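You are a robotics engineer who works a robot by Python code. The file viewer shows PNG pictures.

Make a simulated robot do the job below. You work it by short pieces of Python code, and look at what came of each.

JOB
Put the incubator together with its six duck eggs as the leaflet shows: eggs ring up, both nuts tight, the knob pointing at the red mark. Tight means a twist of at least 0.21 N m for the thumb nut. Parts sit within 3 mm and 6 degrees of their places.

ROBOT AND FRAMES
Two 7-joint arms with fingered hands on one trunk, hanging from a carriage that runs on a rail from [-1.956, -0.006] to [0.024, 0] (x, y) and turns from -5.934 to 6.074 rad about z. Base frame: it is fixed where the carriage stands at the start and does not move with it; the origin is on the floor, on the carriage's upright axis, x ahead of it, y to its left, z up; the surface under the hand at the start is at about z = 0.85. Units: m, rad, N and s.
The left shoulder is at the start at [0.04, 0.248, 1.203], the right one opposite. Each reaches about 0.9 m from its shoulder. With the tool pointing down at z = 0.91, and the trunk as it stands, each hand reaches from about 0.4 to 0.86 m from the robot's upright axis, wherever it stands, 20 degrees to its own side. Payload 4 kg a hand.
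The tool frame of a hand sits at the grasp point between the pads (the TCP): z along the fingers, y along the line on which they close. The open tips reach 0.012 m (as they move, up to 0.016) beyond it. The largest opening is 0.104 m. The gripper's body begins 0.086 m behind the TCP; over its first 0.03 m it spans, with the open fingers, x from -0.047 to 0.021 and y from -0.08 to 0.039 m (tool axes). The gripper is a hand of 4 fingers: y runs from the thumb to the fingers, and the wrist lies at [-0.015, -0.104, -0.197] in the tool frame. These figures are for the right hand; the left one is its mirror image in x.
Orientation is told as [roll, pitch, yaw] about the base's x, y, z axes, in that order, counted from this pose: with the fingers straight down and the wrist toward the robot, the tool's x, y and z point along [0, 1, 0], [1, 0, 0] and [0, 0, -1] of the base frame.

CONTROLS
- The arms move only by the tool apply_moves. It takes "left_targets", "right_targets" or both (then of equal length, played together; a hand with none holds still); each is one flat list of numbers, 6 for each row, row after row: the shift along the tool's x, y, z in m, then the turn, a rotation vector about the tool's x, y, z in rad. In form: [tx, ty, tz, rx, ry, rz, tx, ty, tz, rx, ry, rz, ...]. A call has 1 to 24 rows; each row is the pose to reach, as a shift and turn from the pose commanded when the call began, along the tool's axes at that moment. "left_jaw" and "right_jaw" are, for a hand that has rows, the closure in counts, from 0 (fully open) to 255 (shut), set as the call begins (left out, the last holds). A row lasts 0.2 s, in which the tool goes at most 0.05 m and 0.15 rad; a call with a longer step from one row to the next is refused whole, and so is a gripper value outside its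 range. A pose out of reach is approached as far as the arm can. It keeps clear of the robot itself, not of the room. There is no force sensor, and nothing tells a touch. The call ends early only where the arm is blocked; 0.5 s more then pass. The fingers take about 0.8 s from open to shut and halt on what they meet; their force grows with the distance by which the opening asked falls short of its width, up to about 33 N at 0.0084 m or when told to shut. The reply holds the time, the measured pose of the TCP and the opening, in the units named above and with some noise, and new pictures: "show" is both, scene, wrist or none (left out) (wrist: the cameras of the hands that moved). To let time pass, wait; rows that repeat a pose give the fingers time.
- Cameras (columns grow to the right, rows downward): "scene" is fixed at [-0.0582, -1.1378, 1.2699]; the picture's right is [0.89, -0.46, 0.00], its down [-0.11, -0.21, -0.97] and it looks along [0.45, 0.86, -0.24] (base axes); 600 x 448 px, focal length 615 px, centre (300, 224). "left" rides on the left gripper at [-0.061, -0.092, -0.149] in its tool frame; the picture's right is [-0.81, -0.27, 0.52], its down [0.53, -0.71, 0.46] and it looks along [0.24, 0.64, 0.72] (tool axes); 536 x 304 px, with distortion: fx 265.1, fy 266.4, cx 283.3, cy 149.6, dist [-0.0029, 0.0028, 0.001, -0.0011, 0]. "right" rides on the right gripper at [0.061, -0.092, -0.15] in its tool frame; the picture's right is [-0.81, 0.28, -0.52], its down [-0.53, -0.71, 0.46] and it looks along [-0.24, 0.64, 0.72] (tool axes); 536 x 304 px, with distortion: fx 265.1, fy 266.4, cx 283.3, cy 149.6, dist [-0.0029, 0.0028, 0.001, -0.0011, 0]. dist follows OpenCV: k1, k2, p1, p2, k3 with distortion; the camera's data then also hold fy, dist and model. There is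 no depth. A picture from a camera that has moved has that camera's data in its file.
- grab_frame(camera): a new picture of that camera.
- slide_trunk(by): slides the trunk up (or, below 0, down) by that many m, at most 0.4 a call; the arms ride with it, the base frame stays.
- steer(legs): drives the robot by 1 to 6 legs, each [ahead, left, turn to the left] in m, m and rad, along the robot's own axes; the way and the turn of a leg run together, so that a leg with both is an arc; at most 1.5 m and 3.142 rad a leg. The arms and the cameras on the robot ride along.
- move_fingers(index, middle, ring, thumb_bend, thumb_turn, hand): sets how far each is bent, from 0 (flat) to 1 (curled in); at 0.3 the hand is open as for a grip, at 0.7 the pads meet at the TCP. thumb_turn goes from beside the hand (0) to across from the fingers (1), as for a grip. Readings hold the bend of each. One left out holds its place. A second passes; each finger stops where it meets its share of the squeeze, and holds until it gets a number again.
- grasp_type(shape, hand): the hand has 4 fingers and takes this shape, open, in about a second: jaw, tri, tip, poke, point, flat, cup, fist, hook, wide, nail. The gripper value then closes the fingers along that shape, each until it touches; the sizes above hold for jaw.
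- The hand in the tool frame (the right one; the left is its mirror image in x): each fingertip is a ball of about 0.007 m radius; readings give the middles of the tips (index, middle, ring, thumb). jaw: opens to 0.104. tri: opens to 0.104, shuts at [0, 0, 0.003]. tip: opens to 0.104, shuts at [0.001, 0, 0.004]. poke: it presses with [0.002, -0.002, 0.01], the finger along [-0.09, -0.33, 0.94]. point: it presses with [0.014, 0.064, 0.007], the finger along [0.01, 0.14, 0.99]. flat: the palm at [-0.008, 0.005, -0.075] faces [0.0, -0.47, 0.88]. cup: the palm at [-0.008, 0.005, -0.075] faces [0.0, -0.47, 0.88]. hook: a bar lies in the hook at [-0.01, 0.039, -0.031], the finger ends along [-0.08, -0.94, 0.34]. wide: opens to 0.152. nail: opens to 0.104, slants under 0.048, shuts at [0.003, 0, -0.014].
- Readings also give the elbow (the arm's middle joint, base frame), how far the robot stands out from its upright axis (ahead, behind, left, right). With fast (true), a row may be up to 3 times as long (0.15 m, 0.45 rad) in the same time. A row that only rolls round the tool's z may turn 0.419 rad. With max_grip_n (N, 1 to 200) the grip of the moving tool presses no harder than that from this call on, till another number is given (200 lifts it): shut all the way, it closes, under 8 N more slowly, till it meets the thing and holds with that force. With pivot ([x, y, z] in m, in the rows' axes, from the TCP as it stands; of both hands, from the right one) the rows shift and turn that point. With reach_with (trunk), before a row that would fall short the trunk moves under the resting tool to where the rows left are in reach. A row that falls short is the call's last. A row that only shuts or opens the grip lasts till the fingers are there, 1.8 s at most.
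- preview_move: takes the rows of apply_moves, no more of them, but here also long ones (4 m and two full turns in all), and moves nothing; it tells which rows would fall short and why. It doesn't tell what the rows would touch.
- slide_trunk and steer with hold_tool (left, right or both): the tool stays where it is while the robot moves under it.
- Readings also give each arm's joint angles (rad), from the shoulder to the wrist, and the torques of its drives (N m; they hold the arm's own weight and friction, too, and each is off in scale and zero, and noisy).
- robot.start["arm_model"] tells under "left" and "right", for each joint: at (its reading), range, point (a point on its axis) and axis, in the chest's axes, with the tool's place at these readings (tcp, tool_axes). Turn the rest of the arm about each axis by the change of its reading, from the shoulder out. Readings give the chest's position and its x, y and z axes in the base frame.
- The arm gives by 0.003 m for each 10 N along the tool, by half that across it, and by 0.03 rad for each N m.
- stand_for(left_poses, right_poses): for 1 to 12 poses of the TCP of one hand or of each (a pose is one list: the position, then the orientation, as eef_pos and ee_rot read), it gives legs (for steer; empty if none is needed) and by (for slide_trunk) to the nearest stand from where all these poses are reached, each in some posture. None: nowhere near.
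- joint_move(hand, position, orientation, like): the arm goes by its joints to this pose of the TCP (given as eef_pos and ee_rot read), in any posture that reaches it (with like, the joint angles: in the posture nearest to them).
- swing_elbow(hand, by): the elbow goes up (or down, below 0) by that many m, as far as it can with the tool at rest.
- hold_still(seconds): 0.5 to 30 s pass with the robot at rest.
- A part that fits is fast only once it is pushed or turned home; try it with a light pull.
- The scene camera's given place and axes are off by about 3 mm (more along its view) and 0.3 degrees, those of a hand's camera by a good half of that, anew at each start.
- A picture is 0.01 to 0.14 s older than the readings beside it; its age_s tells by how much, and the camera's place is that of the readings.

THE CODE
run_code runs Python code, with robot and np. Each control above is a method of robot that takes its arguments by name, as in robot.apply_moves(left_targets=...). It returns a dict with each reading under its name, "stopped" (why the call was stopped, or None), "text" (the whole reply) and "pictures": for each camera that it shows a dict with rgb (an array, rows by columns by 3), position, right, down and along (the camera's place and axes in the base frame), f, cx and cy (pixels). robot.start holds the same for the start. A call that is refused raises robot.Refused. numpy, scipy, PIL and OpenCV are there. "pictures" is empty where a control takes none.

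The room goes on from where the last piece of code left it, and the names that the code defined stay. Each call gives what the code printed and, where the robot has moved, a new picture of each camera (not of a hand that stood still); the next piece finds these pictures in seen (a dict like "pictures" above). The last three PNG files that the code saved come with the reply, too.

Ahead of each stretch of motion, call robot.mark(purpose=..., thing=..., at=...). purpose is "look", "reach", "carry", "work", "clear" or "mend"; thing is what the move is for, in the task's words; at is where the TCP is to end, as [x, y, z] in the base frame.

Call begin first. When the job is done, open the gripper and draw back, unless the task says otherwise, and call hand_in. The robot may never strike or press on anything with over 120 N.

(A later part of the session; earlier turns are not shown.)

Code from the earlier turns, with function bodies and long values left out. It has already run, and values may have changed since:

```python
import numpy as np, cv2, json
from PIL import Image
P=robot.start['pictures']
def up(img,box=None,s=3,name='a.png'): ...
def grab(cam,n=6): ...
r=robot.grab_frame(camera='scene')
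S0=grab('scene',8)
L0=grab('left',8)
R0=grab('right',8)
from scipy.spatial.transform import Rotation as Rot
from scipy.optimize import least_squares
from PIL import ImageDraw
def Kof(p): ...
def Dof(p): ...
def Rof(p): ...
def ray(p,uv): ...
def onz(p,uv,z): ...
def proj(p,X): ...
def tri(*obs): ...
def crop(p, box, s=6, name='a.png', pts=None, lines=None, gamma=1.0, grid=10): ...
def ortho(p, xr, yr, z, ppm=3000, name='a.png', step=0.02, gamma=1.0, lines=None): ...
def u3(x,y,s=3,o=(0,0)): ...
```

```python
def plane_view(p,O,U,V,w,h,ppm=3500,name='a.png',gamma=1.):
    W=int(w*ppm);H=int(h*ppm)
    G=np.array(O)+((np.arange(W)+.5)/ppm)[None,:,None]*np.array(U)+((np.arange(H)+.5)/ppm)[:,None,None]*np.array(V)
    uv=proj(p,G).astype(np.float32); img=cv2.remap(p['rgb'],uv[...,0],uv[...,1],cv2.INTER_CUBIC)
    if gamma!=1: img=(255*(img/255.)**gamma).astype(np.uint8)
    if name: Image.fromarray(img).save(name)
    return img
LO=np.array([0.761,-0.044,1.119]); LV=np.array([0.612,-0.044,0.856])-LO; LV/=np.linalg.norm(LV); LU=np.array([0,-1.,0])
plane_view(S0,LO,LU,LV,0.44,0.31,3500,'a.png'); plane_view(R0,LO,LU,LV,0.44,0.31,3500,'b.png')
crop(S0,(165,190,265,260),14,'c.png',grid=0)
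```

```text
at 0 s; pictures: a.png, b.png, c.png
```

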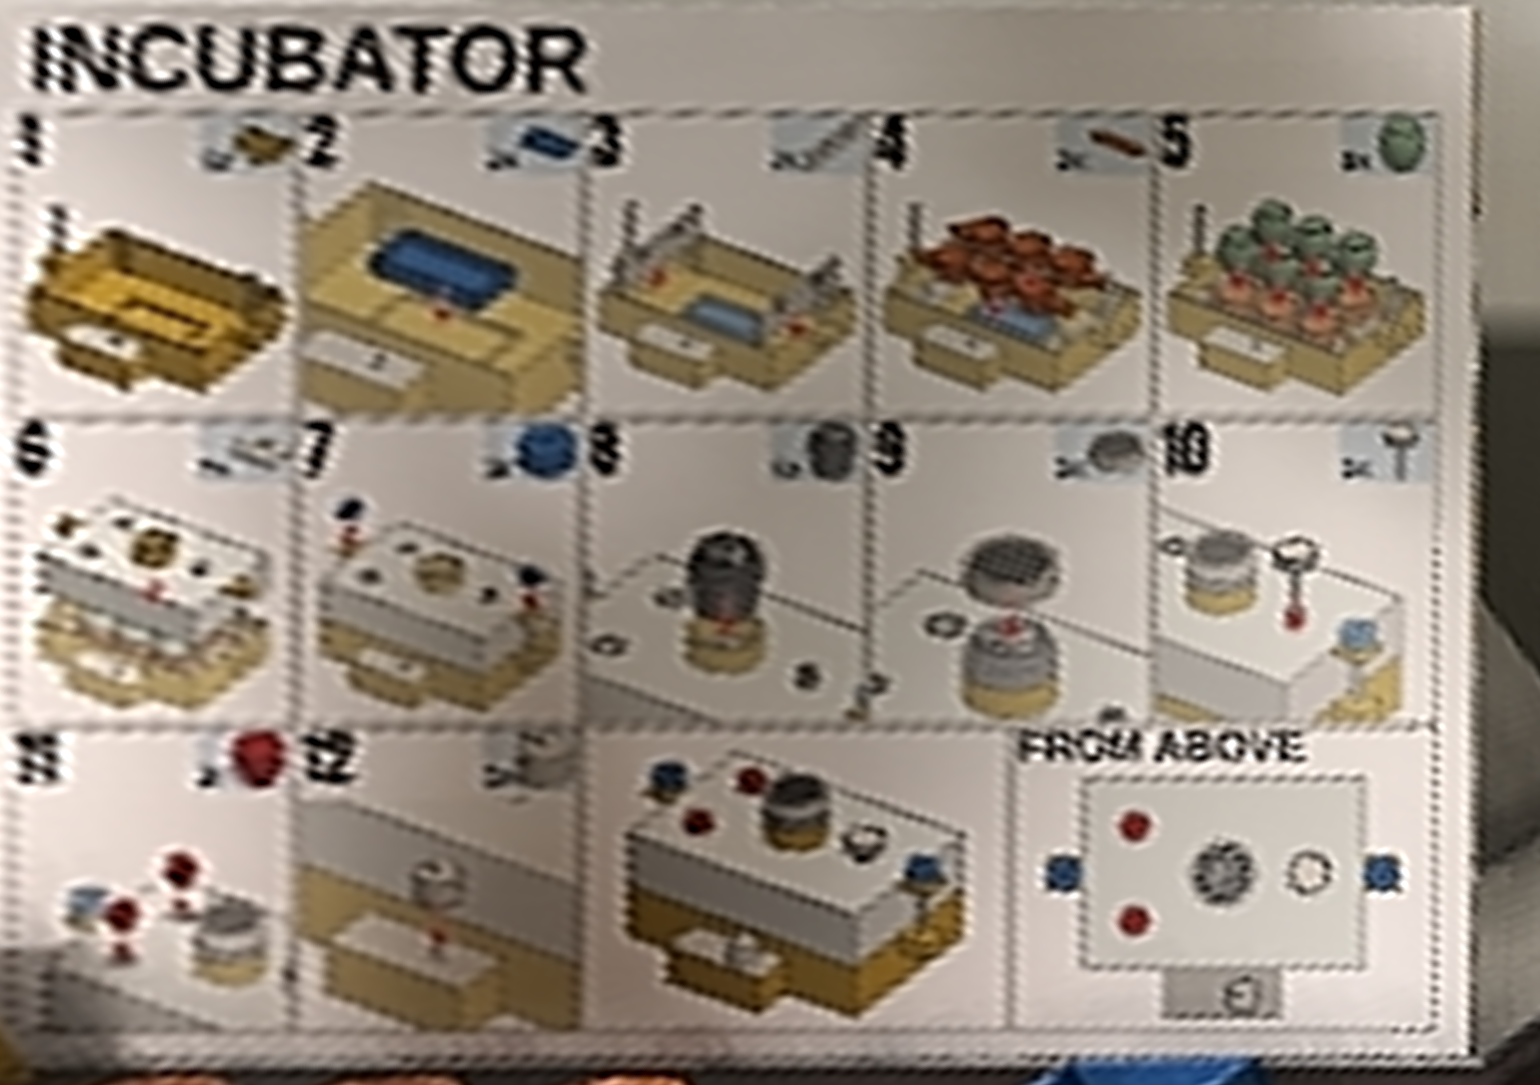

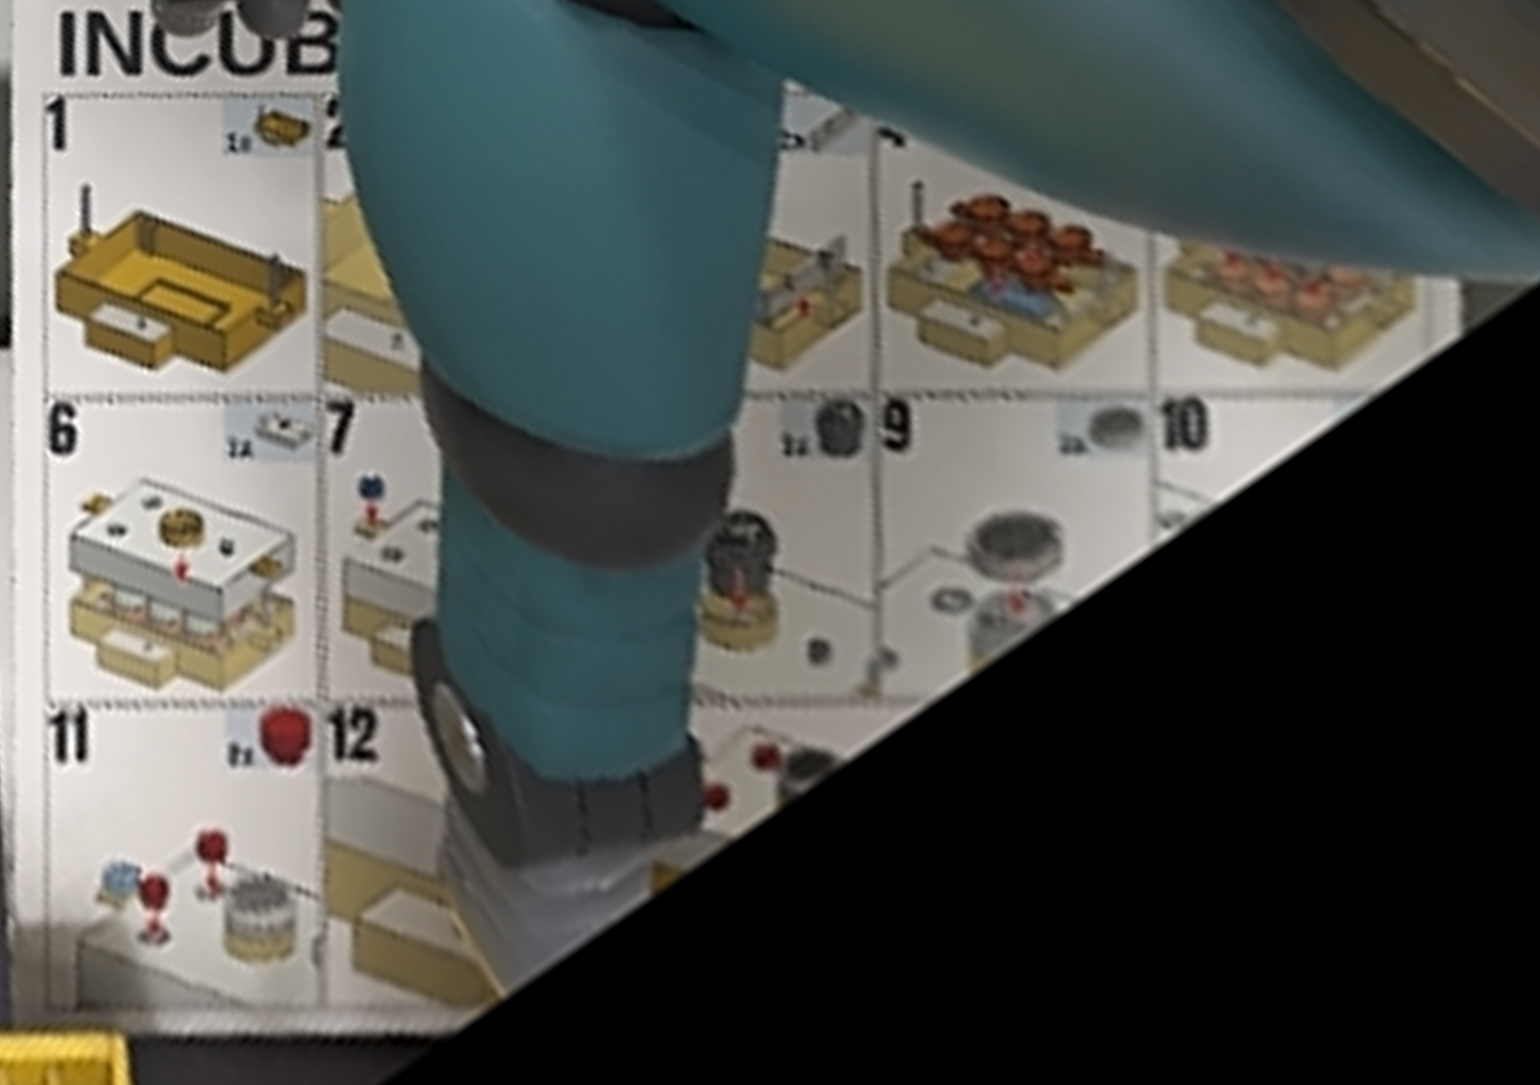

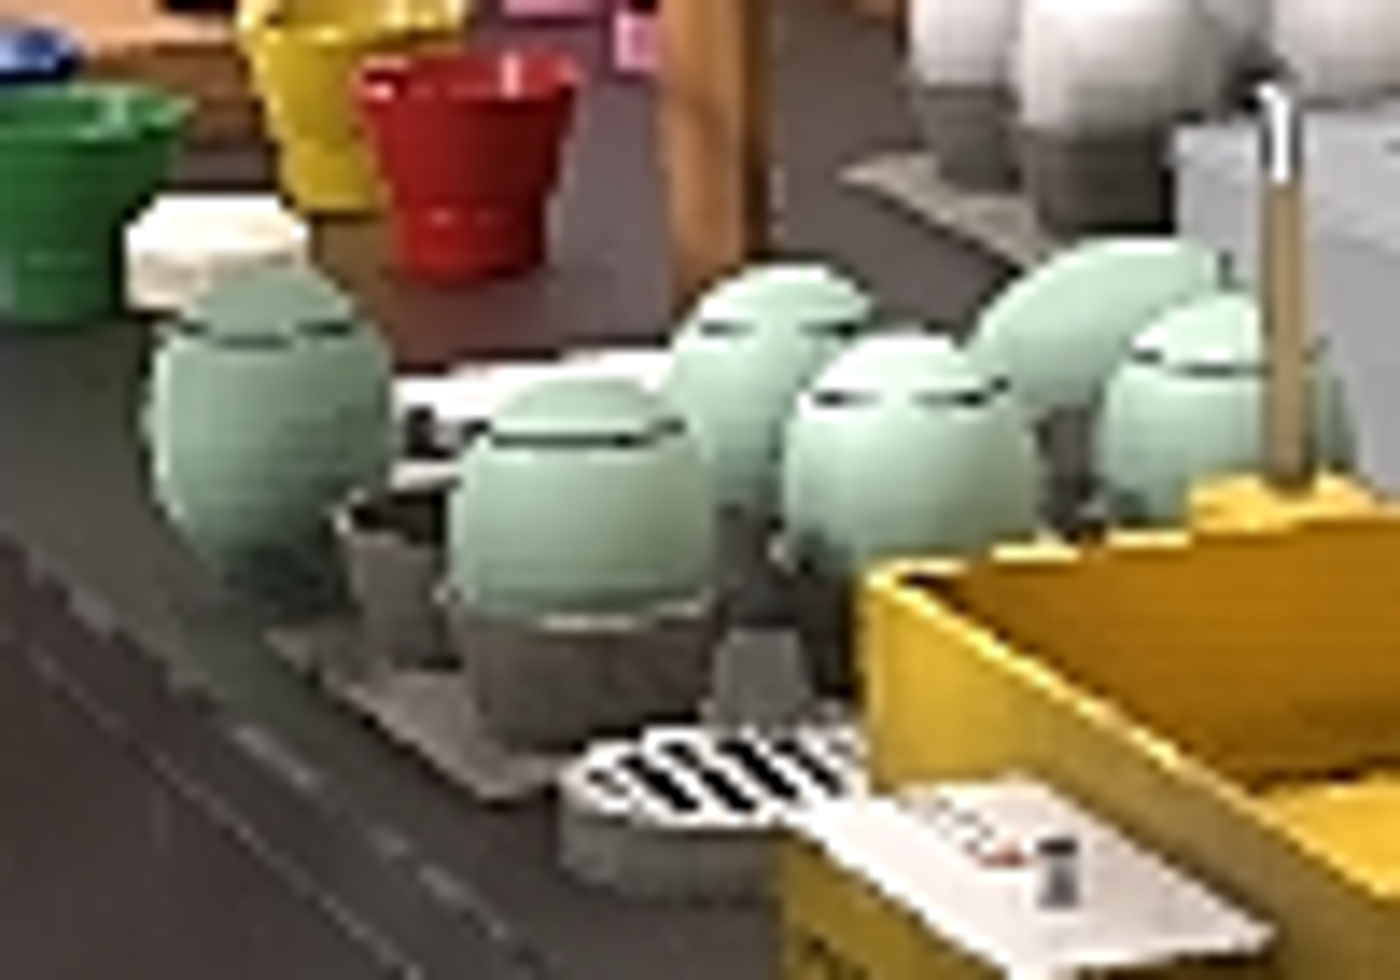

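```python
RB=np.array([[0,1,0],[1,0,0],[0,0,-1.]]).T
def Rrpy(rpy): return Rot.from_euler('xyz',rpy).as_matrix()@RB
def Rd(roll=0,pitch=0,yaw=0): return Rrpy(np.radians([roll,pitch,yaw]))
def rpy(R): return Rot.from_matrix(R@RB.T).as_euler('xyz')
last=dict(robot.start)
def meas(h,r=None):
    r=r or last; return np.array(r[h+'_eef_pos']),Rrpy(r[h+'_ee_rot'])
CMD={h:meas(h) for h in('left','right')}
CAM={}
for h,p in(('left',L0),('right',R0)):
    t,R=meas(h); CAM[h]=(R.T@(p['position']-t),Rof(p)@R); print(h,CAM[h])
    for i in range(3):
        q=robot.grab_frame(camera=h)['pictures'][h]; print(q['position'],q['along'])
def simcam(h,t,R):
    p=dict(L0 if h=='left' else R0); c,M=CAM[h]; p['position']=np.array(t)+R@c; A=M@R.T; p['right'],p['down'],p['along']=A; return p
def box(x0,x1,y0,y1,z0,z1):
    c=lambda z:[(x0,y0,z),(x1,y0,z),(x1,y1,z),(x0,y1,z),(x0,y0,z)]
    return [c(z0),c(z1)]+[[(x,y,z0),(x,y,z1)] for x in(x0,x1) for y in(y0,y1)]
def circ(c,r,n=24): return [(c[0]+r*np.cos(a),c[1]+r*np.sin(a),c[2]) for a in np.linspace(0,2*np.pi,n+1)]
WIRE=box(.435,.605,-.065,.178,.85,.91)+box(.5,.6,-.42,-.365,.85,.87)+[[LO,LO+LU*.42,LO+LU*.42+LV*.3,LO+LV*.3,LO]]+box(.45,.58,-.35,-.12,.85,.89)+[circ((.41,y,.87),.013) for y in(-.14,-.19,-.25,-.3)]+[circ((.45,-.393,.87),.015)]+box(.39,.58,.26,.38,.85,.88)+box(.62,.79,.24,.48,.85,.91)+box(.42,.6,.42,.6,.85,.852)+box(.39,.435,0,.11,.85,.89)
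def simview(h,t,R,name=None,lines=None,s=1.5):
    p=simcam(h,t,R); return crop(p,(0,0,536,304),s,name,lines=lines or WIRE,grid=0)
def tile(ims,cols,name):
    w=max(i.size[0] for i in ims);hh=max(i.size[1] for i in ims); T=Image.new('RGB',(w*cols,hh*((len(ims)+cols-1)//cols)))
    for k,i in enumerate(ims): T.paste(i,((k%cols)*w,(k//cols)*hh))
    T.save(name)
tile([simview('right',(.45,-.44,1.05),Rd(0,0,0)),simview('right',(.42,-.42,1.05),Rd(0,0,15)),simview('right',(.45,-.42,1.02),Rd(0,0,45)),simview('right',(.55,-.42,1.0),Rd(0,0,90)),
 simview('left',(.38,.56,1.08),Rd(0,0,0)),simview('left',(.42,.56,1.06),Rd(0,15,0))],2,'a.png')
```

```text
left (array([-0.0614, -0.0914, -0.1486]), array([[-0.8096, -0.2753,  0.5184],
       [ 0.534 , -0.7121,  0.4558],
       [ 0.2437,  0.6458,  0.7235]]))
[0.4614 0.2603 1.2799] [ 0.6458  0.243  -0.7238]
[0.4614 0.2603 1.2799] [ 0.6458  0.243  -0.7238]
[0.4614 0.2603 1.2799] [ 0.6458  0.243  -0.7238]
right (array([ 0.0598, -0.0898, -0.1531]), array([[-0.8101,  0.2755, -0.5176],
       [-0.5331, -0.7136,  0.4546],
       [-0.2441,  0.6442,  0.7249]]))
[ 0.5418 -0.0167  1.3428] [ 0.6451 -0.2434 -0.7242]
[ 0.5418 -0.0167  1.3428] [ 0.6451 -0.2434 -0.7242]
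[ 0.5418 -0.0167  1.3428] [ 0.6451 -0.2434 -0.7242]
at 0 s; pictures: a.png
```

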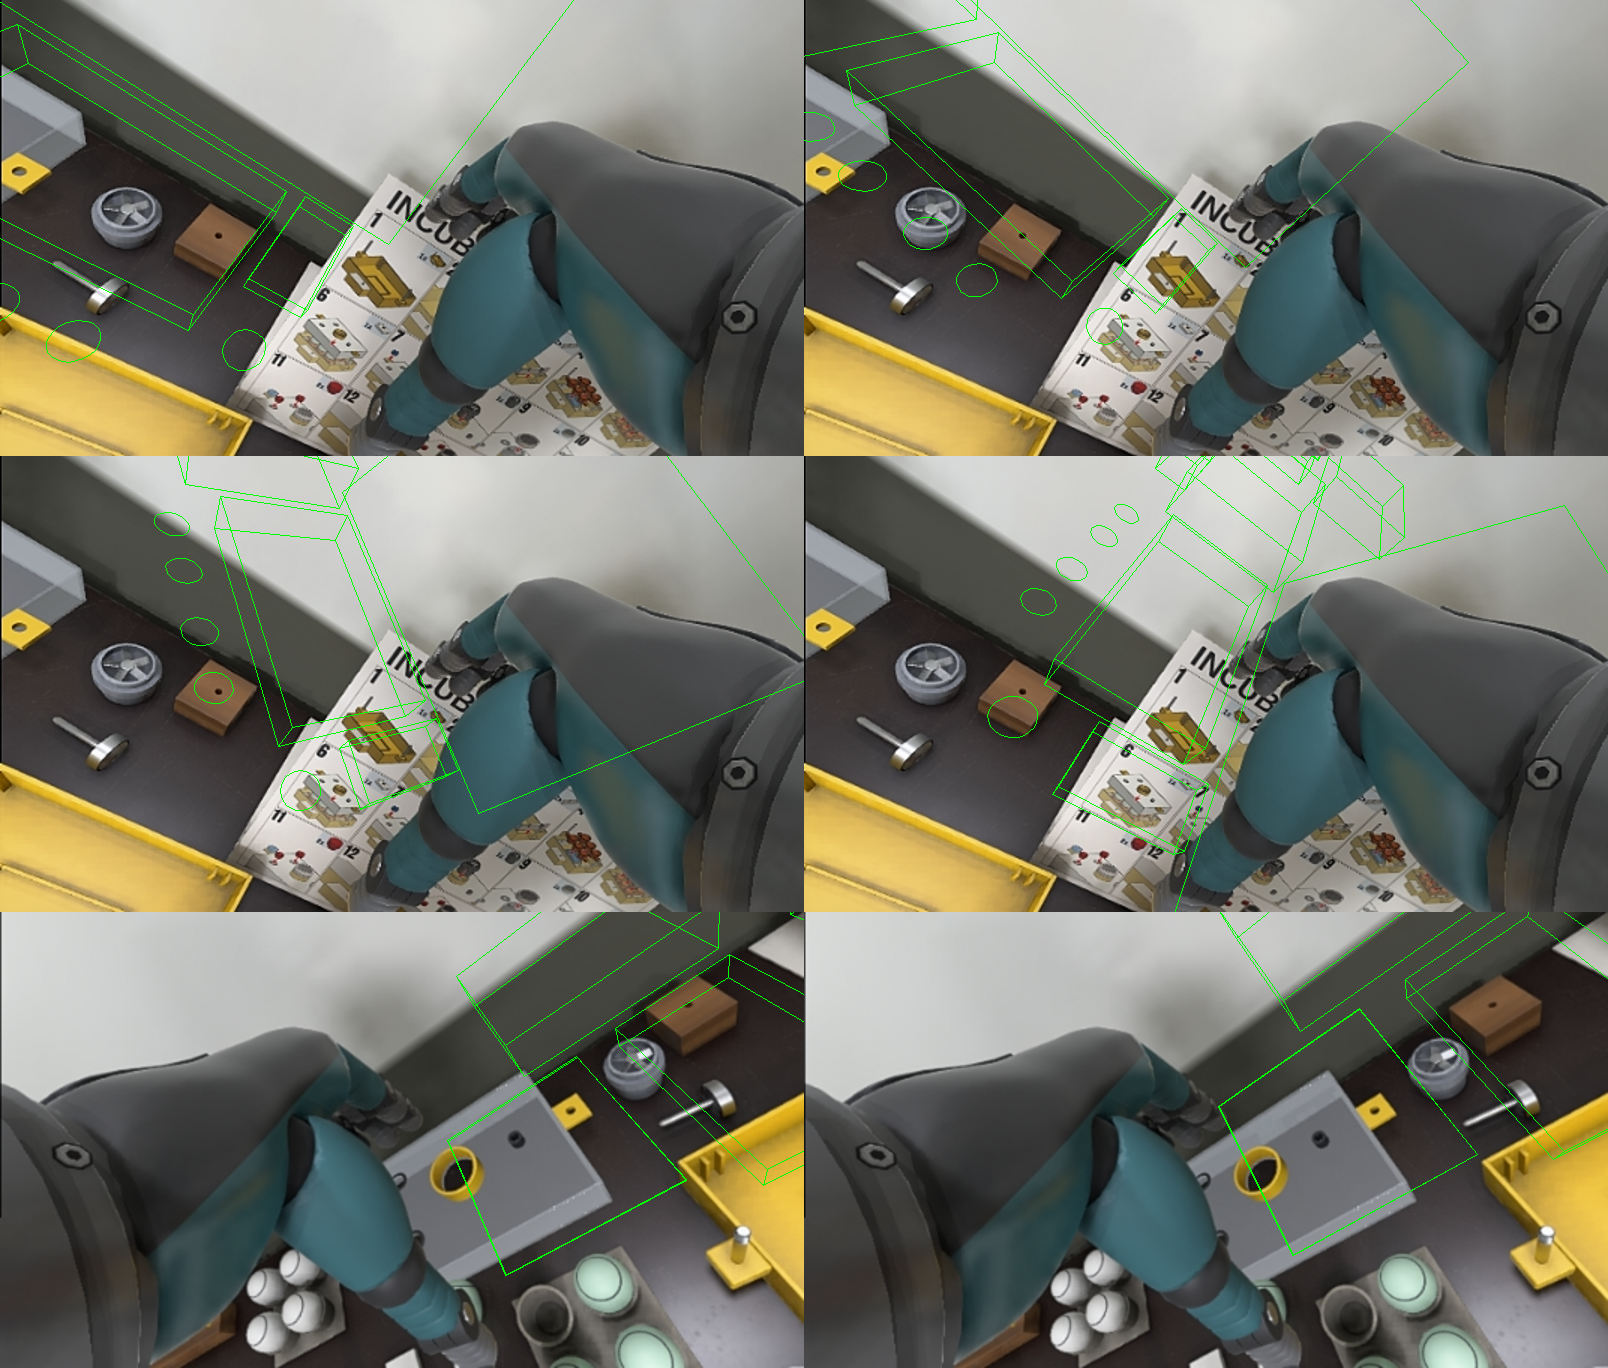

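```python
from scipy.spatial.transform import Slerp
AM=robot.start['arm_model']
for h in CMD: CMD[h]=(np.array(AM[h]['tcp'])+np.array([0,0,1.2029]),RB.copy())
def ang(A,B): return np.linalg.norm(Rot.from_matrix(A.T@B).as_rotvec())
def path(start,wps,v=0.04,w=0.13,n=None,ease=True):
    pts=[start]+[(np.array(p,float),R) for p,R in wps]
    seg=[max(np.linalg.norm(b[0]-a[0])/v,ang(a[1],b[1])/w,1e-6) for a,b in zip(pts,pts[1:])]
    S=np.r_[0,np.cumsum(seg)]; T=S[-1]
    if n is None: n=max(1,int(np.ceil(T+(1.0 if ease and T>1.5 else 0)-1e-6)))
    if ease and n>=3 and n>=T+0.99:
        wt=np.ones(n); wt[0]=wt[-1]=.5; s=np.cumsum(wt)/wt.sum()*T
    else: s=np.arange(1,n+1)/n*T
    out=[]
    for x in s:
        i=min(np.searchsorted(S,x,'right')-1,len(seg)-1); f=min((x-S[i])/seg[i],1); a,b=pts[i],pts[i+1]
        out.append((a[0]+(b[0]-a[0])*f,a[1]@Rot.from_rotvec(Rot.from_matrix(a[1].T@b[1]).as_rotvec()*f).as_matrix()))
    return out
def rows(h,poses,start=None):
    t,R=start or CMD[h]; o=[]
    for p,Q in poses: o+=list(R.T@(p-t))+list(Rot.from_matrix(R.T@Q).as_rotvec())
    return [float(x) for x in o]
def rep(r,hs):
    for h in hs:
        t,R=meas(h,r); print(h,'t=%.1f'%r['time'],'pos',t,'rpy',np.degrees(rpy(R)).round(1),'err mm',((t-CMD[h][0])*1000).round(1),'deg',np.degrees(Rot.from_matrix(R@CMD[h][1].T).as_rotvec()).round(1),'w',r[h+'_width'],'q',np.round(r[h+'_joint angles'],2).tolist())
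    if r['stopped']: print('STOPPED',r['stopped'])
def upd(r):
    for k,v in r.items():
        if k!='pictures': last[k]=v
def play(P,jaw={},quiet=False,**kw):
    n=len(next(iter(P.values()))); i=0
    while i<n:
        # keep the turn of one call under 180 deg
        m=min(24,n-i)
        for h in P:
            for k in range(m):
                if ang(CMD[h][1],P[h][i+k][1])>2.9: m=min(m,k); break
        a={}
        for h in P:
            a[h+'_targets']=rows(h,P[h][i:i+m])
            if i==0 and jaw.get(h) is not None: a[h+'_jaw']=int(round(jaw[h]))
        r=robot.apply_moves(**a,**kw); upd(r)
        for h in P: CMD[h]=P[h][i+m-1]
        i+=m
        if r['stopped']:
            rep(r,list(P)); print(r['text'][:600])
            for h in P: CMD[h]=meas(h)
            raise RuntimeError('stopped: '+str(r['stopped']))
    if not quiet: rep(r,list(P))
    return r
def go(h,*wps,jaw=None,v=0.04,w=0.13,hold=0,**kw):
    wps=[(p,R if R is not None else CMD[h][1]) for p,R in wps]
    P=path(CMD[h],wps,v,w); P+= [P[-1]]*hold
    return play({h:P},{h:jaw},**kw)
def go2(L,Rr,jl=None,jr=None,v=0.04,w=0.13,**kw):
    n=max(len(path(CMD['left'],L,v,w)),len(path(CMD['right'],Rr,v,w)))
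    return play({'left':path(CMD['left'],L,v,w,n),'right':path(CMD['right'],Rr,v,w,n)},{'left':jl,'right':jr},**kw)
def prev(h,*wps):
    r=robot.preview_move(**{h+'_targets':rows(h,[(np.array(p,float),R) for p,R in wps])}); print(r['text'])
    return r
PIC={'S0':S0,'L0':L0,'R0':R0}
def snap(cam,key,n=4):
    p=grab(cam,n); PIC[key]=p
    if cam!='scene': p['tcp']=meas(cam); p['cmd']=CMD[cam]; p['tips']=np.array(last[cam+'_fingertips'])
    p['cam']=cam
    return p
S0['cam']='scene'; L0['cam']='left'; R0['cam']='right'; L0['tcp']=meas('left'); R0['tcp']=meas('right')
prev('right',((.47,-.36,1.10),Rd(0,0,30)),((.55,-.39,.97),Rd(0,0,90)),((.55,-.39,.865),Rd(0,0,90)),((.55,-.39,1.0),Rd(0,0,90)),((.52,.06,1.0),Rd()),((.52,.06,.87),Rd()))
prev('left',((.42,.55,1.07),Rd(0,0,0)),((.5,.45,.87),Rd(0,0,0)))
```

```text
right hand would fall short: row 1, 2, 3, 4, 5 (row 1: joint 7 at its end (1 is at the shoulder); short by 0.025 m and 0.035 rad; another posture of the arm reaches the last pose; with reach_with the robot looks for a place from which the rows are in reach)
right fingertips at the last pose, as now bent (base frame): [[0.578, 0.066, 0.867], [0.579, 0.049, 0.866], [0.579, 0.032, 0.87], [0.461, 0.06, 0.868]]
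every row is in reach
left fingertips at the last pose, as now bent (base frame): [[0.558, 0.444, 0.867], [0.559, 0.461, 0.866], [0.56, 0.478, 0.87], [0.441, 0.45, 0.868]]
at 0 s; pictures: scene
```

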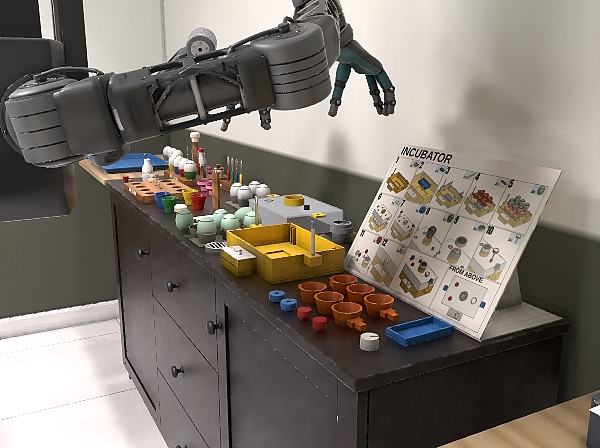

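```python
def fk(h,q,chest=None,full=False):
    m=AM[h]; R=np.eye(3); t=np.zeros(3); pts=[]; axs=[]
    for i in range(7):
        a=np.array(m['axis'][i]); a=a/np.linalg.norm(a); p=np.array(m['point'][i])
        pts.append(R@p+t); axs.append(R@a)
        Ri=Rot.from_rotvec(a*(q[i]-m['at'][i])).as_matrix()
        t=R@(p-Ri@p)+t; R=R@Ri
    c=np.array(last['chest position']) if chest is None else np.array(chest[0])
    C=np.array(last['chest axes']).T if chest is None else np.array(chest[1])
    T=C@(R@np.array(m['tcp'])+t)+c; Q=C@R@np.array(m['tool_axes']).T
    if full: return T,Q,np.array(pts)@C.T+c,np.array(axs)@C.T
    return T,Q
def lims(h): return np.array(AM[h]['range'])
def ik(h,p,R,q0,chest=None,reg=0.01,qn=None):
    L=lims(h); qn=np.array(q0) if qn is None else np.array(qn)
    def f(q):
        T,Q=fk(h,q,chest); return np.r_[(T-p)*10,Rot.from_matrix(Q@R.T).as_rotvec()*2,reg*(q-qn)]
    s=least_squares(f,np.clip(q0,L[:,0]+.021,L[:,1]-.021),bounds=(L[:,0]+.02,L[:,1]-.02))
    T,Q=fk(h,s.x,chest); return s.x,np.linalg.norm(T-p),ang(Q,R)
qR=np.array(last['right_joint angles']); qL=np.array(last['left_joint angles'])
print(fk('right',qR),fk('left',qL,full=True))
qf=qR.copy(); qf[4]+=np.pi; qf[5]*=-1; qf[6]+=np.pi; print(qf,fk('right',qf))
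for nm,q0 in(('same',qR),('flip',qf)):
  for pos in[(.55,-.39,.865),(.52,.06,.87),(.52,-.08,.98),(.41,-.2,.86)]:
    for yaw in(-60,-30,0,30,60,90,120):
        q,e,ea=ik('right',np.array(pos),Rd(0,0,yaw),q0); print(nm,pos,yaw,q.round(2),round(e,3),round(ea,2))
```

```text
(array([ 0.6312, -0.0771,  1.1909]), array([[-0.0012,  1.    ,  0.0006],
       [ 1.    ,  0.0012,  0.0008],
       [ 0.0008,  0.0006, -1.    ]])) (array([0.5527, 0.3206, 1.1304]), array([[ 0.0001,  1.    ,  0.0002],
       [ 1.    , -0.0001,  0.    ],
       [ 0.    ,  0.0002, -1.    ]]), array([[0.0397, 0.1763, 1.2029],
       [0.0397, 0.2481, 1.2029],
       [0.0901, 0.3223, 1.1651],
       [0.2317, 0.4881, 1.0946],
       [0.3169, 0.4525, 1.1659],
       [0.4483, 0.3356, 1.3276],
       [0.4814, 0.3356, 1.2837]]), array([[ 0.    , -1.    ,  0.    ],
       [ 0.6002,  0.    ,  0.7998],
       [-0.5176, -0.7624,  0.3885],
       [ 0.3483, -0.6024, -0.7182],
       [-0.5498,  0.4893, -0.677 ],
       [-0.3996, -0.8658, -0.3012],
       [-0.6019,  0.0001,  0.7986]]))
[ 1.794   0.463  -1.377   1.466   1.1976 -1.527   0.9736] (array([ 0.6312, -0.0772,  1.1908]), array([[-0.0012,  1.    ,  0.0007],
       [ 1.    ,  0.0012,  0.0007],
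       [ 0.0007,  0.0007, -1.    ]]))
same (0.55, -0.39, 0.865) -60 [ 1.33  1.07 -1.65  1.79 -2.38  1.5  -1.23] 0.0 0.0
same (0.55, -0.39, 0.865) -30 [ 1.33  1.22 -1.67  1.89 -2.43  1.13 -1.68] 0.0 0.0
same (0.55, -0.39, 0.865) 0 [ 1.35  1.32 -1.7   1.85 -2.21  0.75 -2.31] 0.0 0.0
same (0.55, -0.39, 0.865) 30 [ 2.04  1.19 -2.55  1.78 -1.69  0.37 -2.98] 0.007 0.1
same (0.55, -0.39, 0.865) 60 [ 1.99  1.18 -2.55  1.85 -2.06  0.28 -2.98] 0.034 0.42
same (0.55, -0.39, 0.865) 90 [ 1.27  0.49 -2.55  0.05 -2.84 -1.8  -2.08] 0.036 0.28
same (0.55, -0.39, 0.865) 120 [ 1.26  0.48 -2.55  0.05 -2.84 -1.93 -2.45] 0.018 0.42
same (0.52, 0.06, 0.87) -60 [ 1.32 -0.09 -1.65  1.24 -2.24  1.91 -0.79] 0.0 0.0
same (0.52, 0.06, 0.87) -30 [ 1.34  0.08 -1.69  1.51 -2.38  1.7  -1.15] 0.0 0.0
same (0.52, 0.06, 0.87) 0 [ 1.34  0.24 -1.69  1.69 -2.47  1.4  -1.56] 0.0 0.0
same (0.52, 0.06, 0.87) 30 [ 1.33  0.38 -1.66  1.73 -2.38  1.05 -2.1 ] 0.0 0.0
same (0.52, 0.06, 0.87) 60 [ 1.3   0.43 -1.61  1.64 -1.98  0.81 -2.89] 0.0 0.0
same (0.52, 0.06, 0.87) 90 [ 1.95  0.04 -2.55  1.46 -2.84 -0.43 -1.67] 0.003 0.06
same (0.52, 0.06, 0.87) 120 [ 1.86  0.01 -2.55  1.26 -2.84 -0.81 -2.06] 0.011 0.18
same (0.52, -0.08, 0.98) -60 [ 1.56  0.36 -1.63  1.73 -2.04  1.99 -0.81] 0.0 0.0
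same (0.52, -0.08, 0.98) -30 [ 1.51  0.52 -1.57  1.93 -2.25  1.78 -1.27] 0.0 0.0
same (0.52, -0.08, 0.98) 0 [ 1.49  0.69 -1.56  2.04 -2.28  1.43 -1.74] 0.0 0.0
same (0.52, -0.08, 0.98) 30 [ 1.47  0.81 -1.53  2.02 -2.09  1.09 -2.34] 0.0 0.0
same (0.52, -0.08, 0.98) 60 [ 1.88  0.78 -2.    1.93 -1.57  0.66 -2.98] 0.005 0.06
same (0.52, -0.08, 0.98) 90 [ 2.28  0.51 -2.55  2.05 -1.71  0.12 -2.98] 0.03 0.39
same (0.52, -0.08, 0.98) 120 [ 2.02  0.34 -2.55  1.36 -2.84 -1.11 -2.1 ] 0.033 0.36
same (0.41, -0.2, 0.86) -60 [ 1.22  0.79 -1.67  2.2  -2.38  1.95 -0.7 ] 0.0 0.0
same (0.41, -0.2, 0.86) -30 [ 1.25  0.96 -1.74  2.34 -2.61  1.66 -1.16] 0.0 0.0
same (0.41, -0.2, 0.86) 0 [ 1.26  1.16 -1.76  2.39 -2.68  1.23 -1.65] 0.0 0.0
same (0.41, -0.2, 0.86) 30 [ 1.3   1.29 -1.78  2.34 -2.45  0.79 -2.3 ] 0.0 0.0
same (0.41, -0.2, 0.86) 60 [ 2.02  1.11 -2.55  2.22 -1.91  0.37 -2.98] 0.004 0.04
same (0.41, -0.2, 0.86) 90 [ 1.98  0.96 -2.55  2.25 -2.18  0.36 -2.98] 0.037 0.33
same (0.41, -0.2, 0.86) 120 [ 1.93  0.81 -2.55  2.26 -2.46  0.35 -2.98] 0.073 0.6
flip (0.55, -0.39, 0.865) -60 [ 1.33  1.07 -1.65  1.79  0.76 -1.5   1.91] 0.0 0.0
flip (0.55, -0.39, 0.865) -30 [ 1.33  1.22 -1.67  1.89  0.71 -1.13  1.47] 0.0 0.0
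flip (0.55, -0.39, 0.865) 0 [ 1.35  1.32 -1.7   1.85  0.93 -0.75  0.83] 0.0 0.0
flip (0.55, -0.39, 0.865) 30 [ 1.26  1.32 -1.58  1.69  1.59 -0.64 -0.21] 0.0 0.0
flip (0.55, -0.39, 0.865) 60 [ 1.01  1.19 -1.21  1.45  1.95 -0.98 -1.03] 0.0 0.0
flip (0.55, -0.39, 0.865) 90 [ 0.97  0.99 -1.02  1.18  1.91 -1.43 -1.53] 0.0 0.0
flip (0.55, -0.39, 0.865) 120 [ 1.09  0.8  -1.07  0.92  1.8  -1.78 -2.01] 0.0 0.0
flip (0.52, 0.06, 0.87) -60 [ 1.32 -0.09 -1.65  1.24  0.9  -1.91  2.35] 0.0 0.0
flip (0.52, 0.06, 0.87) -30 [ 1.34  0.08 -1.69  1.51  0.76 -1.7   1.99] 0.0 0.0
flip (0.52, 0.06, 0.87) 0 [ 1.34  0.24 -1.69  1.69  0.67 -1.4   1.58] 0.0 0.0
flip (0.52, 0.06, 0.87) 30 [ 1.33  0.38 -1.66  1.73  0.76 -1.05  1.05] 0.0 0.0
flip (0.52, 0.06, 0.87) 60 [ 1.3   0.43 -1.61  1.64  1.17 -0.81  0.25] 0.0 0.0
flip (0.52, 0.06, 0.87) 90 [ 1.14  0.35 -1.34  1.42  1.53 -1.04 -0.64] 0.0 0.0
flip (0.52, 0.06, 0.87) 120 [ 1.11  0.16 -1.21  1.12  1.66 -1.4  -1.27] 0.0 0.0
flip (0.52, -0.08, 0.98) -60 [ 1.56  0.36 -1.63  1.73  1.1  -1.99  2.33] 0.0 0.0
flip (0.52, -0.08, 0.98) -30 [ 1.51  0.52 -1.57  1.93  0.89 -1.78  1.87] 0.0 0.0
flip (0.52, -0.08, 0.98) 0 [ 1.49  0.69 -1.56  2.04  0.86 -1.43  1.4 ] 0.0 0.0
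flip (0.52, -0.08, 0.98) 30 [ 1.47  0.81 -1.53  2.02  1.05 -1.09  0.8 ] 0.0 0.0
flip (0.52, -0.08, 0.98) 60 [ 1.36  0.82 -1.4   1.89  1.45 -0.99 -0.  ] 0.0 0.0
flip (0.52, -0.08, 0.98) 90 [ 1.2   0.69 -1.15  1.67  1.71 -1.26 -0.71] 0.0 0.0
flip (0.52, -0.08, 0.98) 120 [ 1.18  0.51 -1.06  1.42  1.8  -1.61 -1.23] 0.0 0.0
flip (0.41, -0.2, 0.86) -60 [ 1.22  0.79 -1.67  2.2   0.76 -1.95  2.44] 0.0 0.0
flip (0.41, -0.2, 0.86) -30 [ 1.25  0.96 -1.74  2.34  0.54 -1.66  1.98] 0.0 0.0
flip (0.41, -0.2, 0.86) 0 [ 1.26  1.16 -1.76  2.39  0.46 -1.23  1.49] 0.0 0.0
flip (0.41, -0.2, 0.86) 30 [ 1.3   1.29 -1.78  2.34  0.7  -0.79  0.84] 0.0 0.0
flip (0.41, -0.2, 0.86) 60 [ 1.31  1.29 -1.74  2.19  1.36 -0.64 -0.16] 0.0 0.0
flip (0.41, -0.2, 0.86) 90 [ 1.1   1.19 -1.44  2.01  1.81 -0.93 -0.96] 0.0 0.0
flip (0.41, -0.2, 0.86) 120 [ 1.01  1.02 -1.28  1.83  1.89 -1.32 -1.42] 0.0 0.0
at 0 s; pictures: none, as the robot has not moved
```

```python
tp=np.array([.46,-.37,1.10]); TR=Rd(0,0,30)
qt,e,ea=ik('right',tp,TR,np.array([1.3,1.2,-1.3,1.9,1.2,-1.2,0.2])); print(qt,e,ea)
for f in np.linspace(0,1,11):
    T,Q,pts,_=fk('right',qR+(qt-qR)*f,full=True); d=(tp-CMD['right'][0]); d/=np.linalg.norm(d); e=T-tp
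    print(round(f,1),T,'off',np.linalg.norm(e-d*(e@d)).round(3),'wrist',pts[5],'elbow',pts[3])
tile([simview('right',tp,TR),simview('right',(.50,-.37,1.14),Rd(0,0,20)),simview('left',(.42,.55,1.07),Rd(0,0,0)),simview('left',(.45,.53,1.06),Rd(0,0,-20))],2,'a.png')
```

```text
[ 1.4394  1.588  -1.1703  2.0765  1.718  -1.1588 -0.0198] 2.9199299189363395e-06 2.3783702660041587e-05
0.0 [ 0.6312 -0.0771  1.1909] off 0.001 wrist [ 0.5267 -0.0924  1.388 ] elbow [ 0.3346 -0.3664  1.276 ]
0.1 [ 0.5968 -0.025   1.1979] off 0.056 wrist [ 0.5288 -0.1382  1.3783] elbow [ 0.322  -0.3999  1.2632]
0.2 [0.5682 0.0039 1.2519] off 0.108 wrist [ 0.5264 -0.1826  1.3679] elbow [ 0.3051 -0.4314  1.2509]
0.3 [ 0.564  -0.0077  1.3302] off 0.159 wrist [ 0.5195 -0.2252  1.357 ] elbow [ 0.2844 -0.4606  1.2395]
0.4 [ 0.5883 -0.0632  1.3985] off 0.209 wrist [ 0.5084 -0.2654  1.3461] elbow [ 0.2601 -0.4872  1.2294]
0.5 [ 0.6292 -0.1502  1.4268] off 0.248 wrist [ 0.4935 -0.3027  1.3356] elbow [ 0.2325 -0.5107  1.2208]
0.6 [ 0.6649 -0.2459  1.4013] off 0.263 wrist [ 0.4751 -0.3368  1.3257] elbow [ 0.2022 -0.5308  1.2143]
0.7 [ 0.6731 -0.326   1.3294] off 0.245 wrist [ 0.4537 -0.3674  1.3168] elbow [ 0.1696 -0.5473  1.2099]
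0.8 [ 0.6401 -0.3738  1.2355] off 0.191 wrist [ 0.4299 -0.3941  1.309 ] elbow [ 0.1353 -0.56    1.208 ]
0.9 [ 0.5653 -0.3856  1.1505] off 0.106 wrist [ 0.4041 -0.4167  1.3024] elbow [ 0.0999 -0.5688  1.2086]
1.0 [ 0.46 -0.37  1.1 ] off 0.0 wrist [ 0.3771 -0.4352  1.2972] elbow [ 0.0638 -0.5734  1.2119]
at 0 s; pictures: a.png
```

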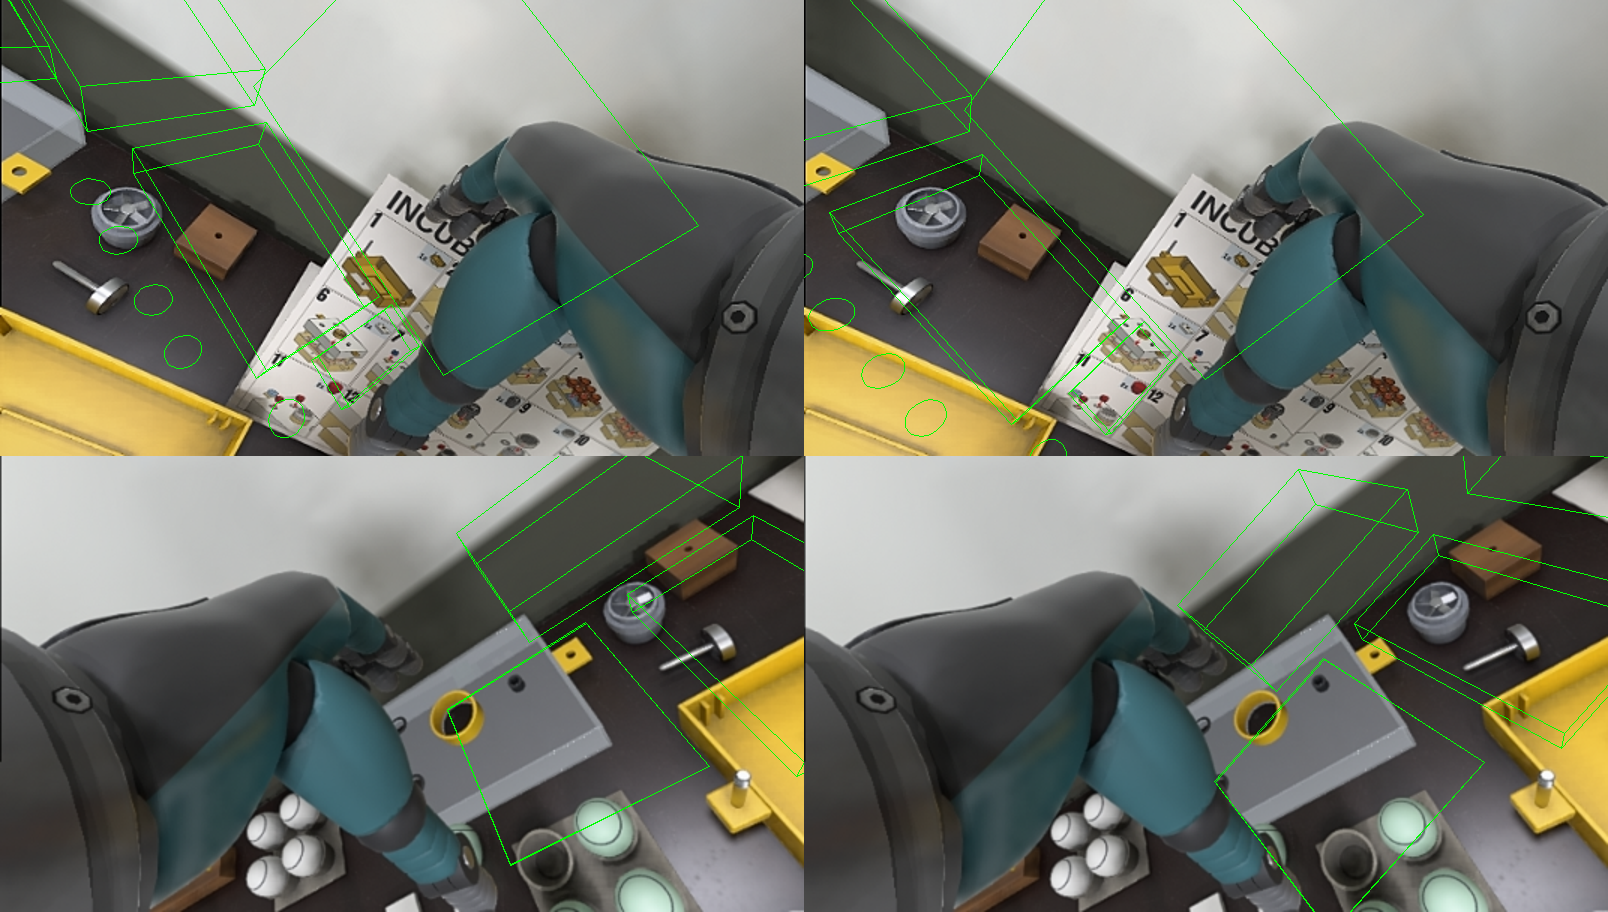

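```python
def jmove(h,p,R,like=None):
    kw={} if like is None else {'like':[float(x) for x in like]}
    r=robot.joint_move(hand=h,position=[float(x) for x in p],orientation=[float(x) for x in rpy(R)],**kw); upd(r); CMD[h]=(np.array(p,float),R); rep(r,[h]); return r
def mark(pu,th,at): robot.mark(purpose=pu,thing=th,at=[round(float(x),4) for x in at])
tp=np.array([.47,-.37,1.10])
mark('reach','water tray',tp)
try:
    r=jmove('right',tp,TR,qt); print(r['text'])
    R1=snap('right','R1'); crop(R1,(0,0,536,304),3,'a.png',grid=0)
except robot.Refused as e: print('refused',e)
```

```text
right t=5.3 pos [ 0.4696 -0.3702  1.1007] rpy [ 0.3 -0.1 30. ] err mm [-0.4 -0.2  0.7] deg [0.3 0.  0. ] w 0.1036 q [1.47, 1.56, -1.21, 2.05, 1.71, -1.16, -0.03]
time: 5.3
left_eef_pos: [0.5527, 0.3216, 1.1311]
left_ee_rot: [-0.001, 0.0, 0.0]
left_width: 0.1033
left_shape: jaw
left_bend: [0.3, 0.3, 0.3, 0.3, 0.97]
left_fingertips: [[-0.0061, 0.0583, 0.0027], [0.0107, 0.0592, 0.0036], [0.0284, 0.0593, 0.0001], [0.0, -0.0592, 0.0017]]
left_joint angles: [0.923, 0.867, -0.372, 1.93, 0.929, -1.78, 0.524]
left_joint torques: [16.17, 4.94, 6.67, 4.34, -0.18, 0.59, -0.11]
left_elbow: [0.2287, 0.4904, 1.0961]
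right_eef_pos: [0.4696, -0.3702, 1.1007]
right_ee_rot: [0.005, -0.002, 0.524]
right_width: 0.1036
right_shape: jaw
right_bend: [0.3, 0.3, 0.3, 0.3, 0.97]
right_fingertips: [[0.0059, 0.0576, 0.0037], [-0.011, 0.0584, 0.0047], [-0.0282, 0.059, -0.0005], [0.0, -0.0587, 0.002]]
right_joint angles: [1.471, 1.56, -1.206, 2.046, 1.714, -1.159, -0.026]
right_joint torques: [8.54, 1.36, 10.07, -1.6, -0.08, 0.71, -0.15]
right_elbow: [0.0769, -0.5706, 1.2137]
trunk travel left (down, up): [-0.325, 0.438]
robot x, y, heading: [0.0014, 0.0018, -0.002]
stands out: [0.629, 0.094, 0.572, 0.639]
chest position: [-0.0, 0.0001, 1.2039]
chest axes: [[1.0, 0.0, -0.0001], [0.0, 1.0, 0.0], [0.0001, 0.0, 1.0]]
at 5 s; pictures: scene, right, a.png
```

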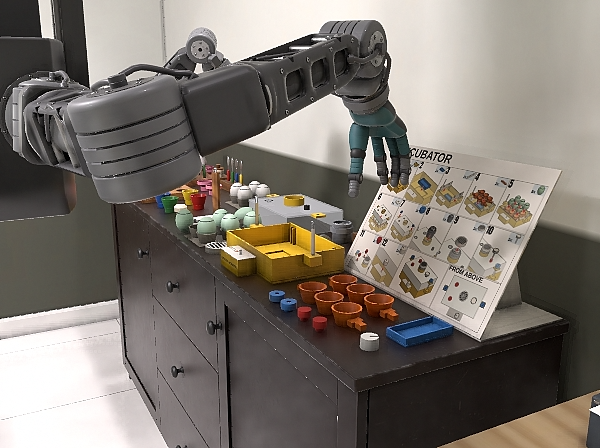

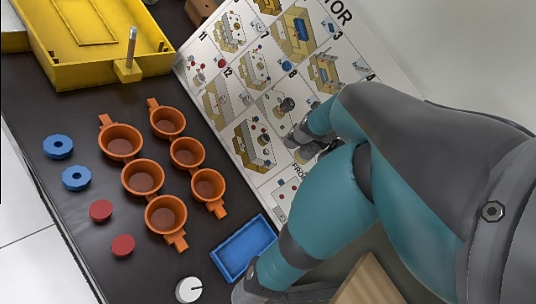

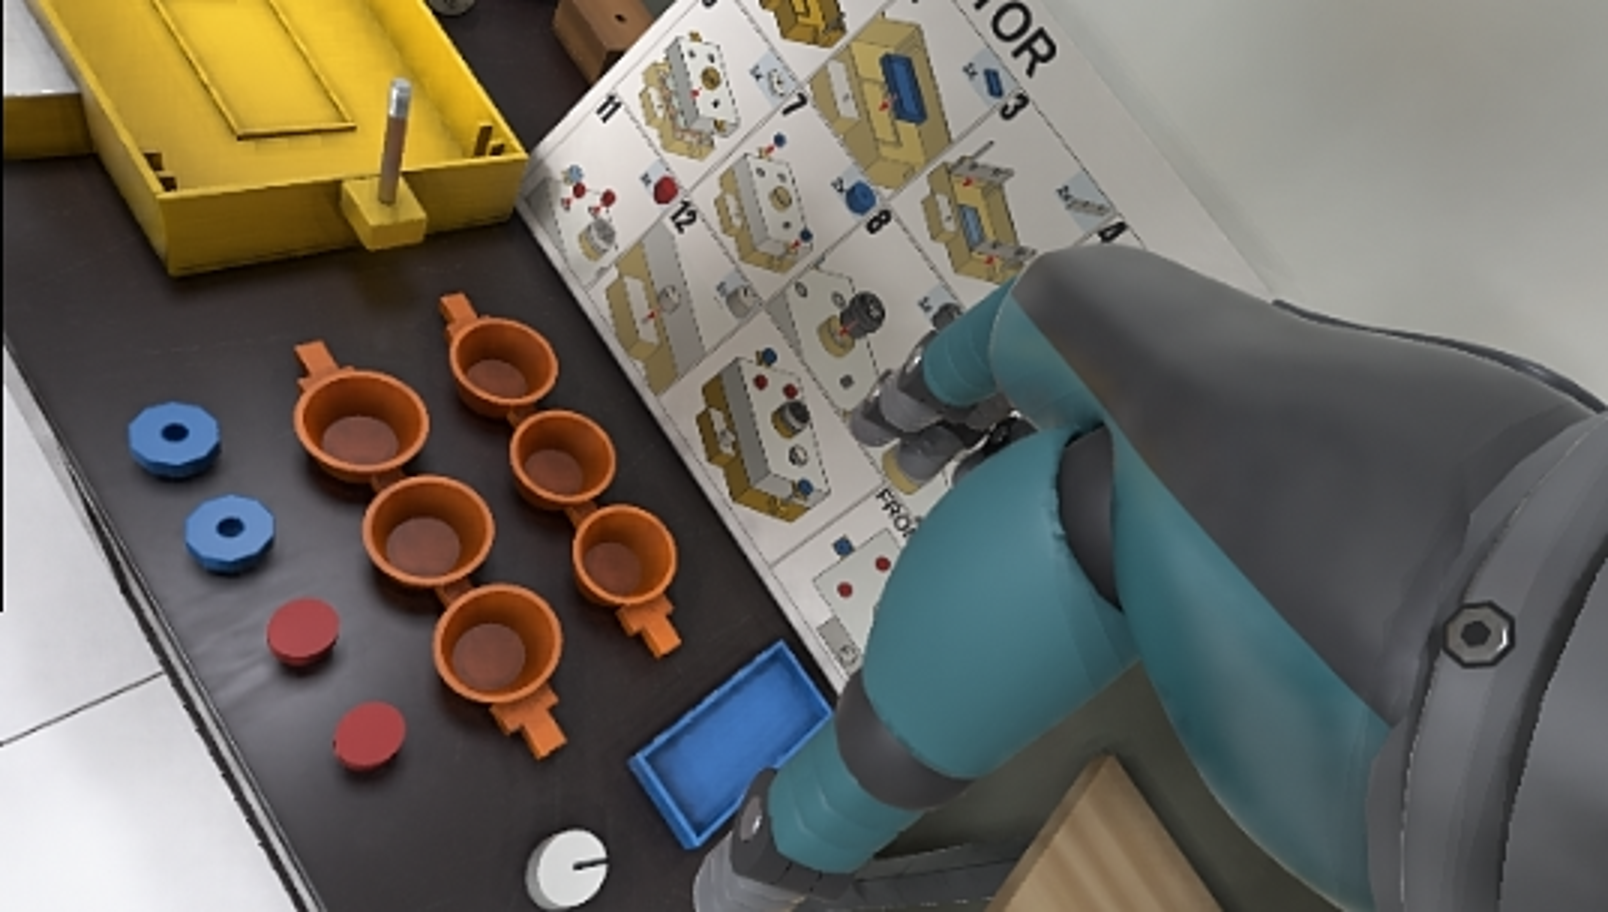

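```python
mark('reach','water tray',(.55,-.395,.96))
go2([((.43,.54,1.07),Rd(0,0,-10))],[((.55,-.395,.96),Rd(0,0,90))])
R2=snap('right','R2'); L1=snap('left','L1'); S1=snap('scene','S1')
crop(R2,(0,0,536,304),3,'a.png',grid=0); crop(L1,(0,0,536,304),3,'b.png',grid=0)
```

```text
left t=7.8 pos [0.4306 0.5393 1.0694] rpy [ -0.1   0.1 -10.1] err mm [ 0.6 -0.7 -0.6] deg [-0.   0.1 -0.1] w 0.1033 q [-0.01, 1.0, 0.68, 1.92, 1.24, -1.68, -0.17]
right t=7.8 pos [ 0.549  -0.3944  0.959 ] rpy [-0.2 -0.2 90.3] err mm [-1.   0.6 -1. ] deg [ 0.2 -0.2  0.3] w 0.1036 q [1.26, 1.09, -1.24, 1.26, 2.06, -1.49, -1.45]
at 8 s; pictures: scene, right, left, a.png, b.png
```

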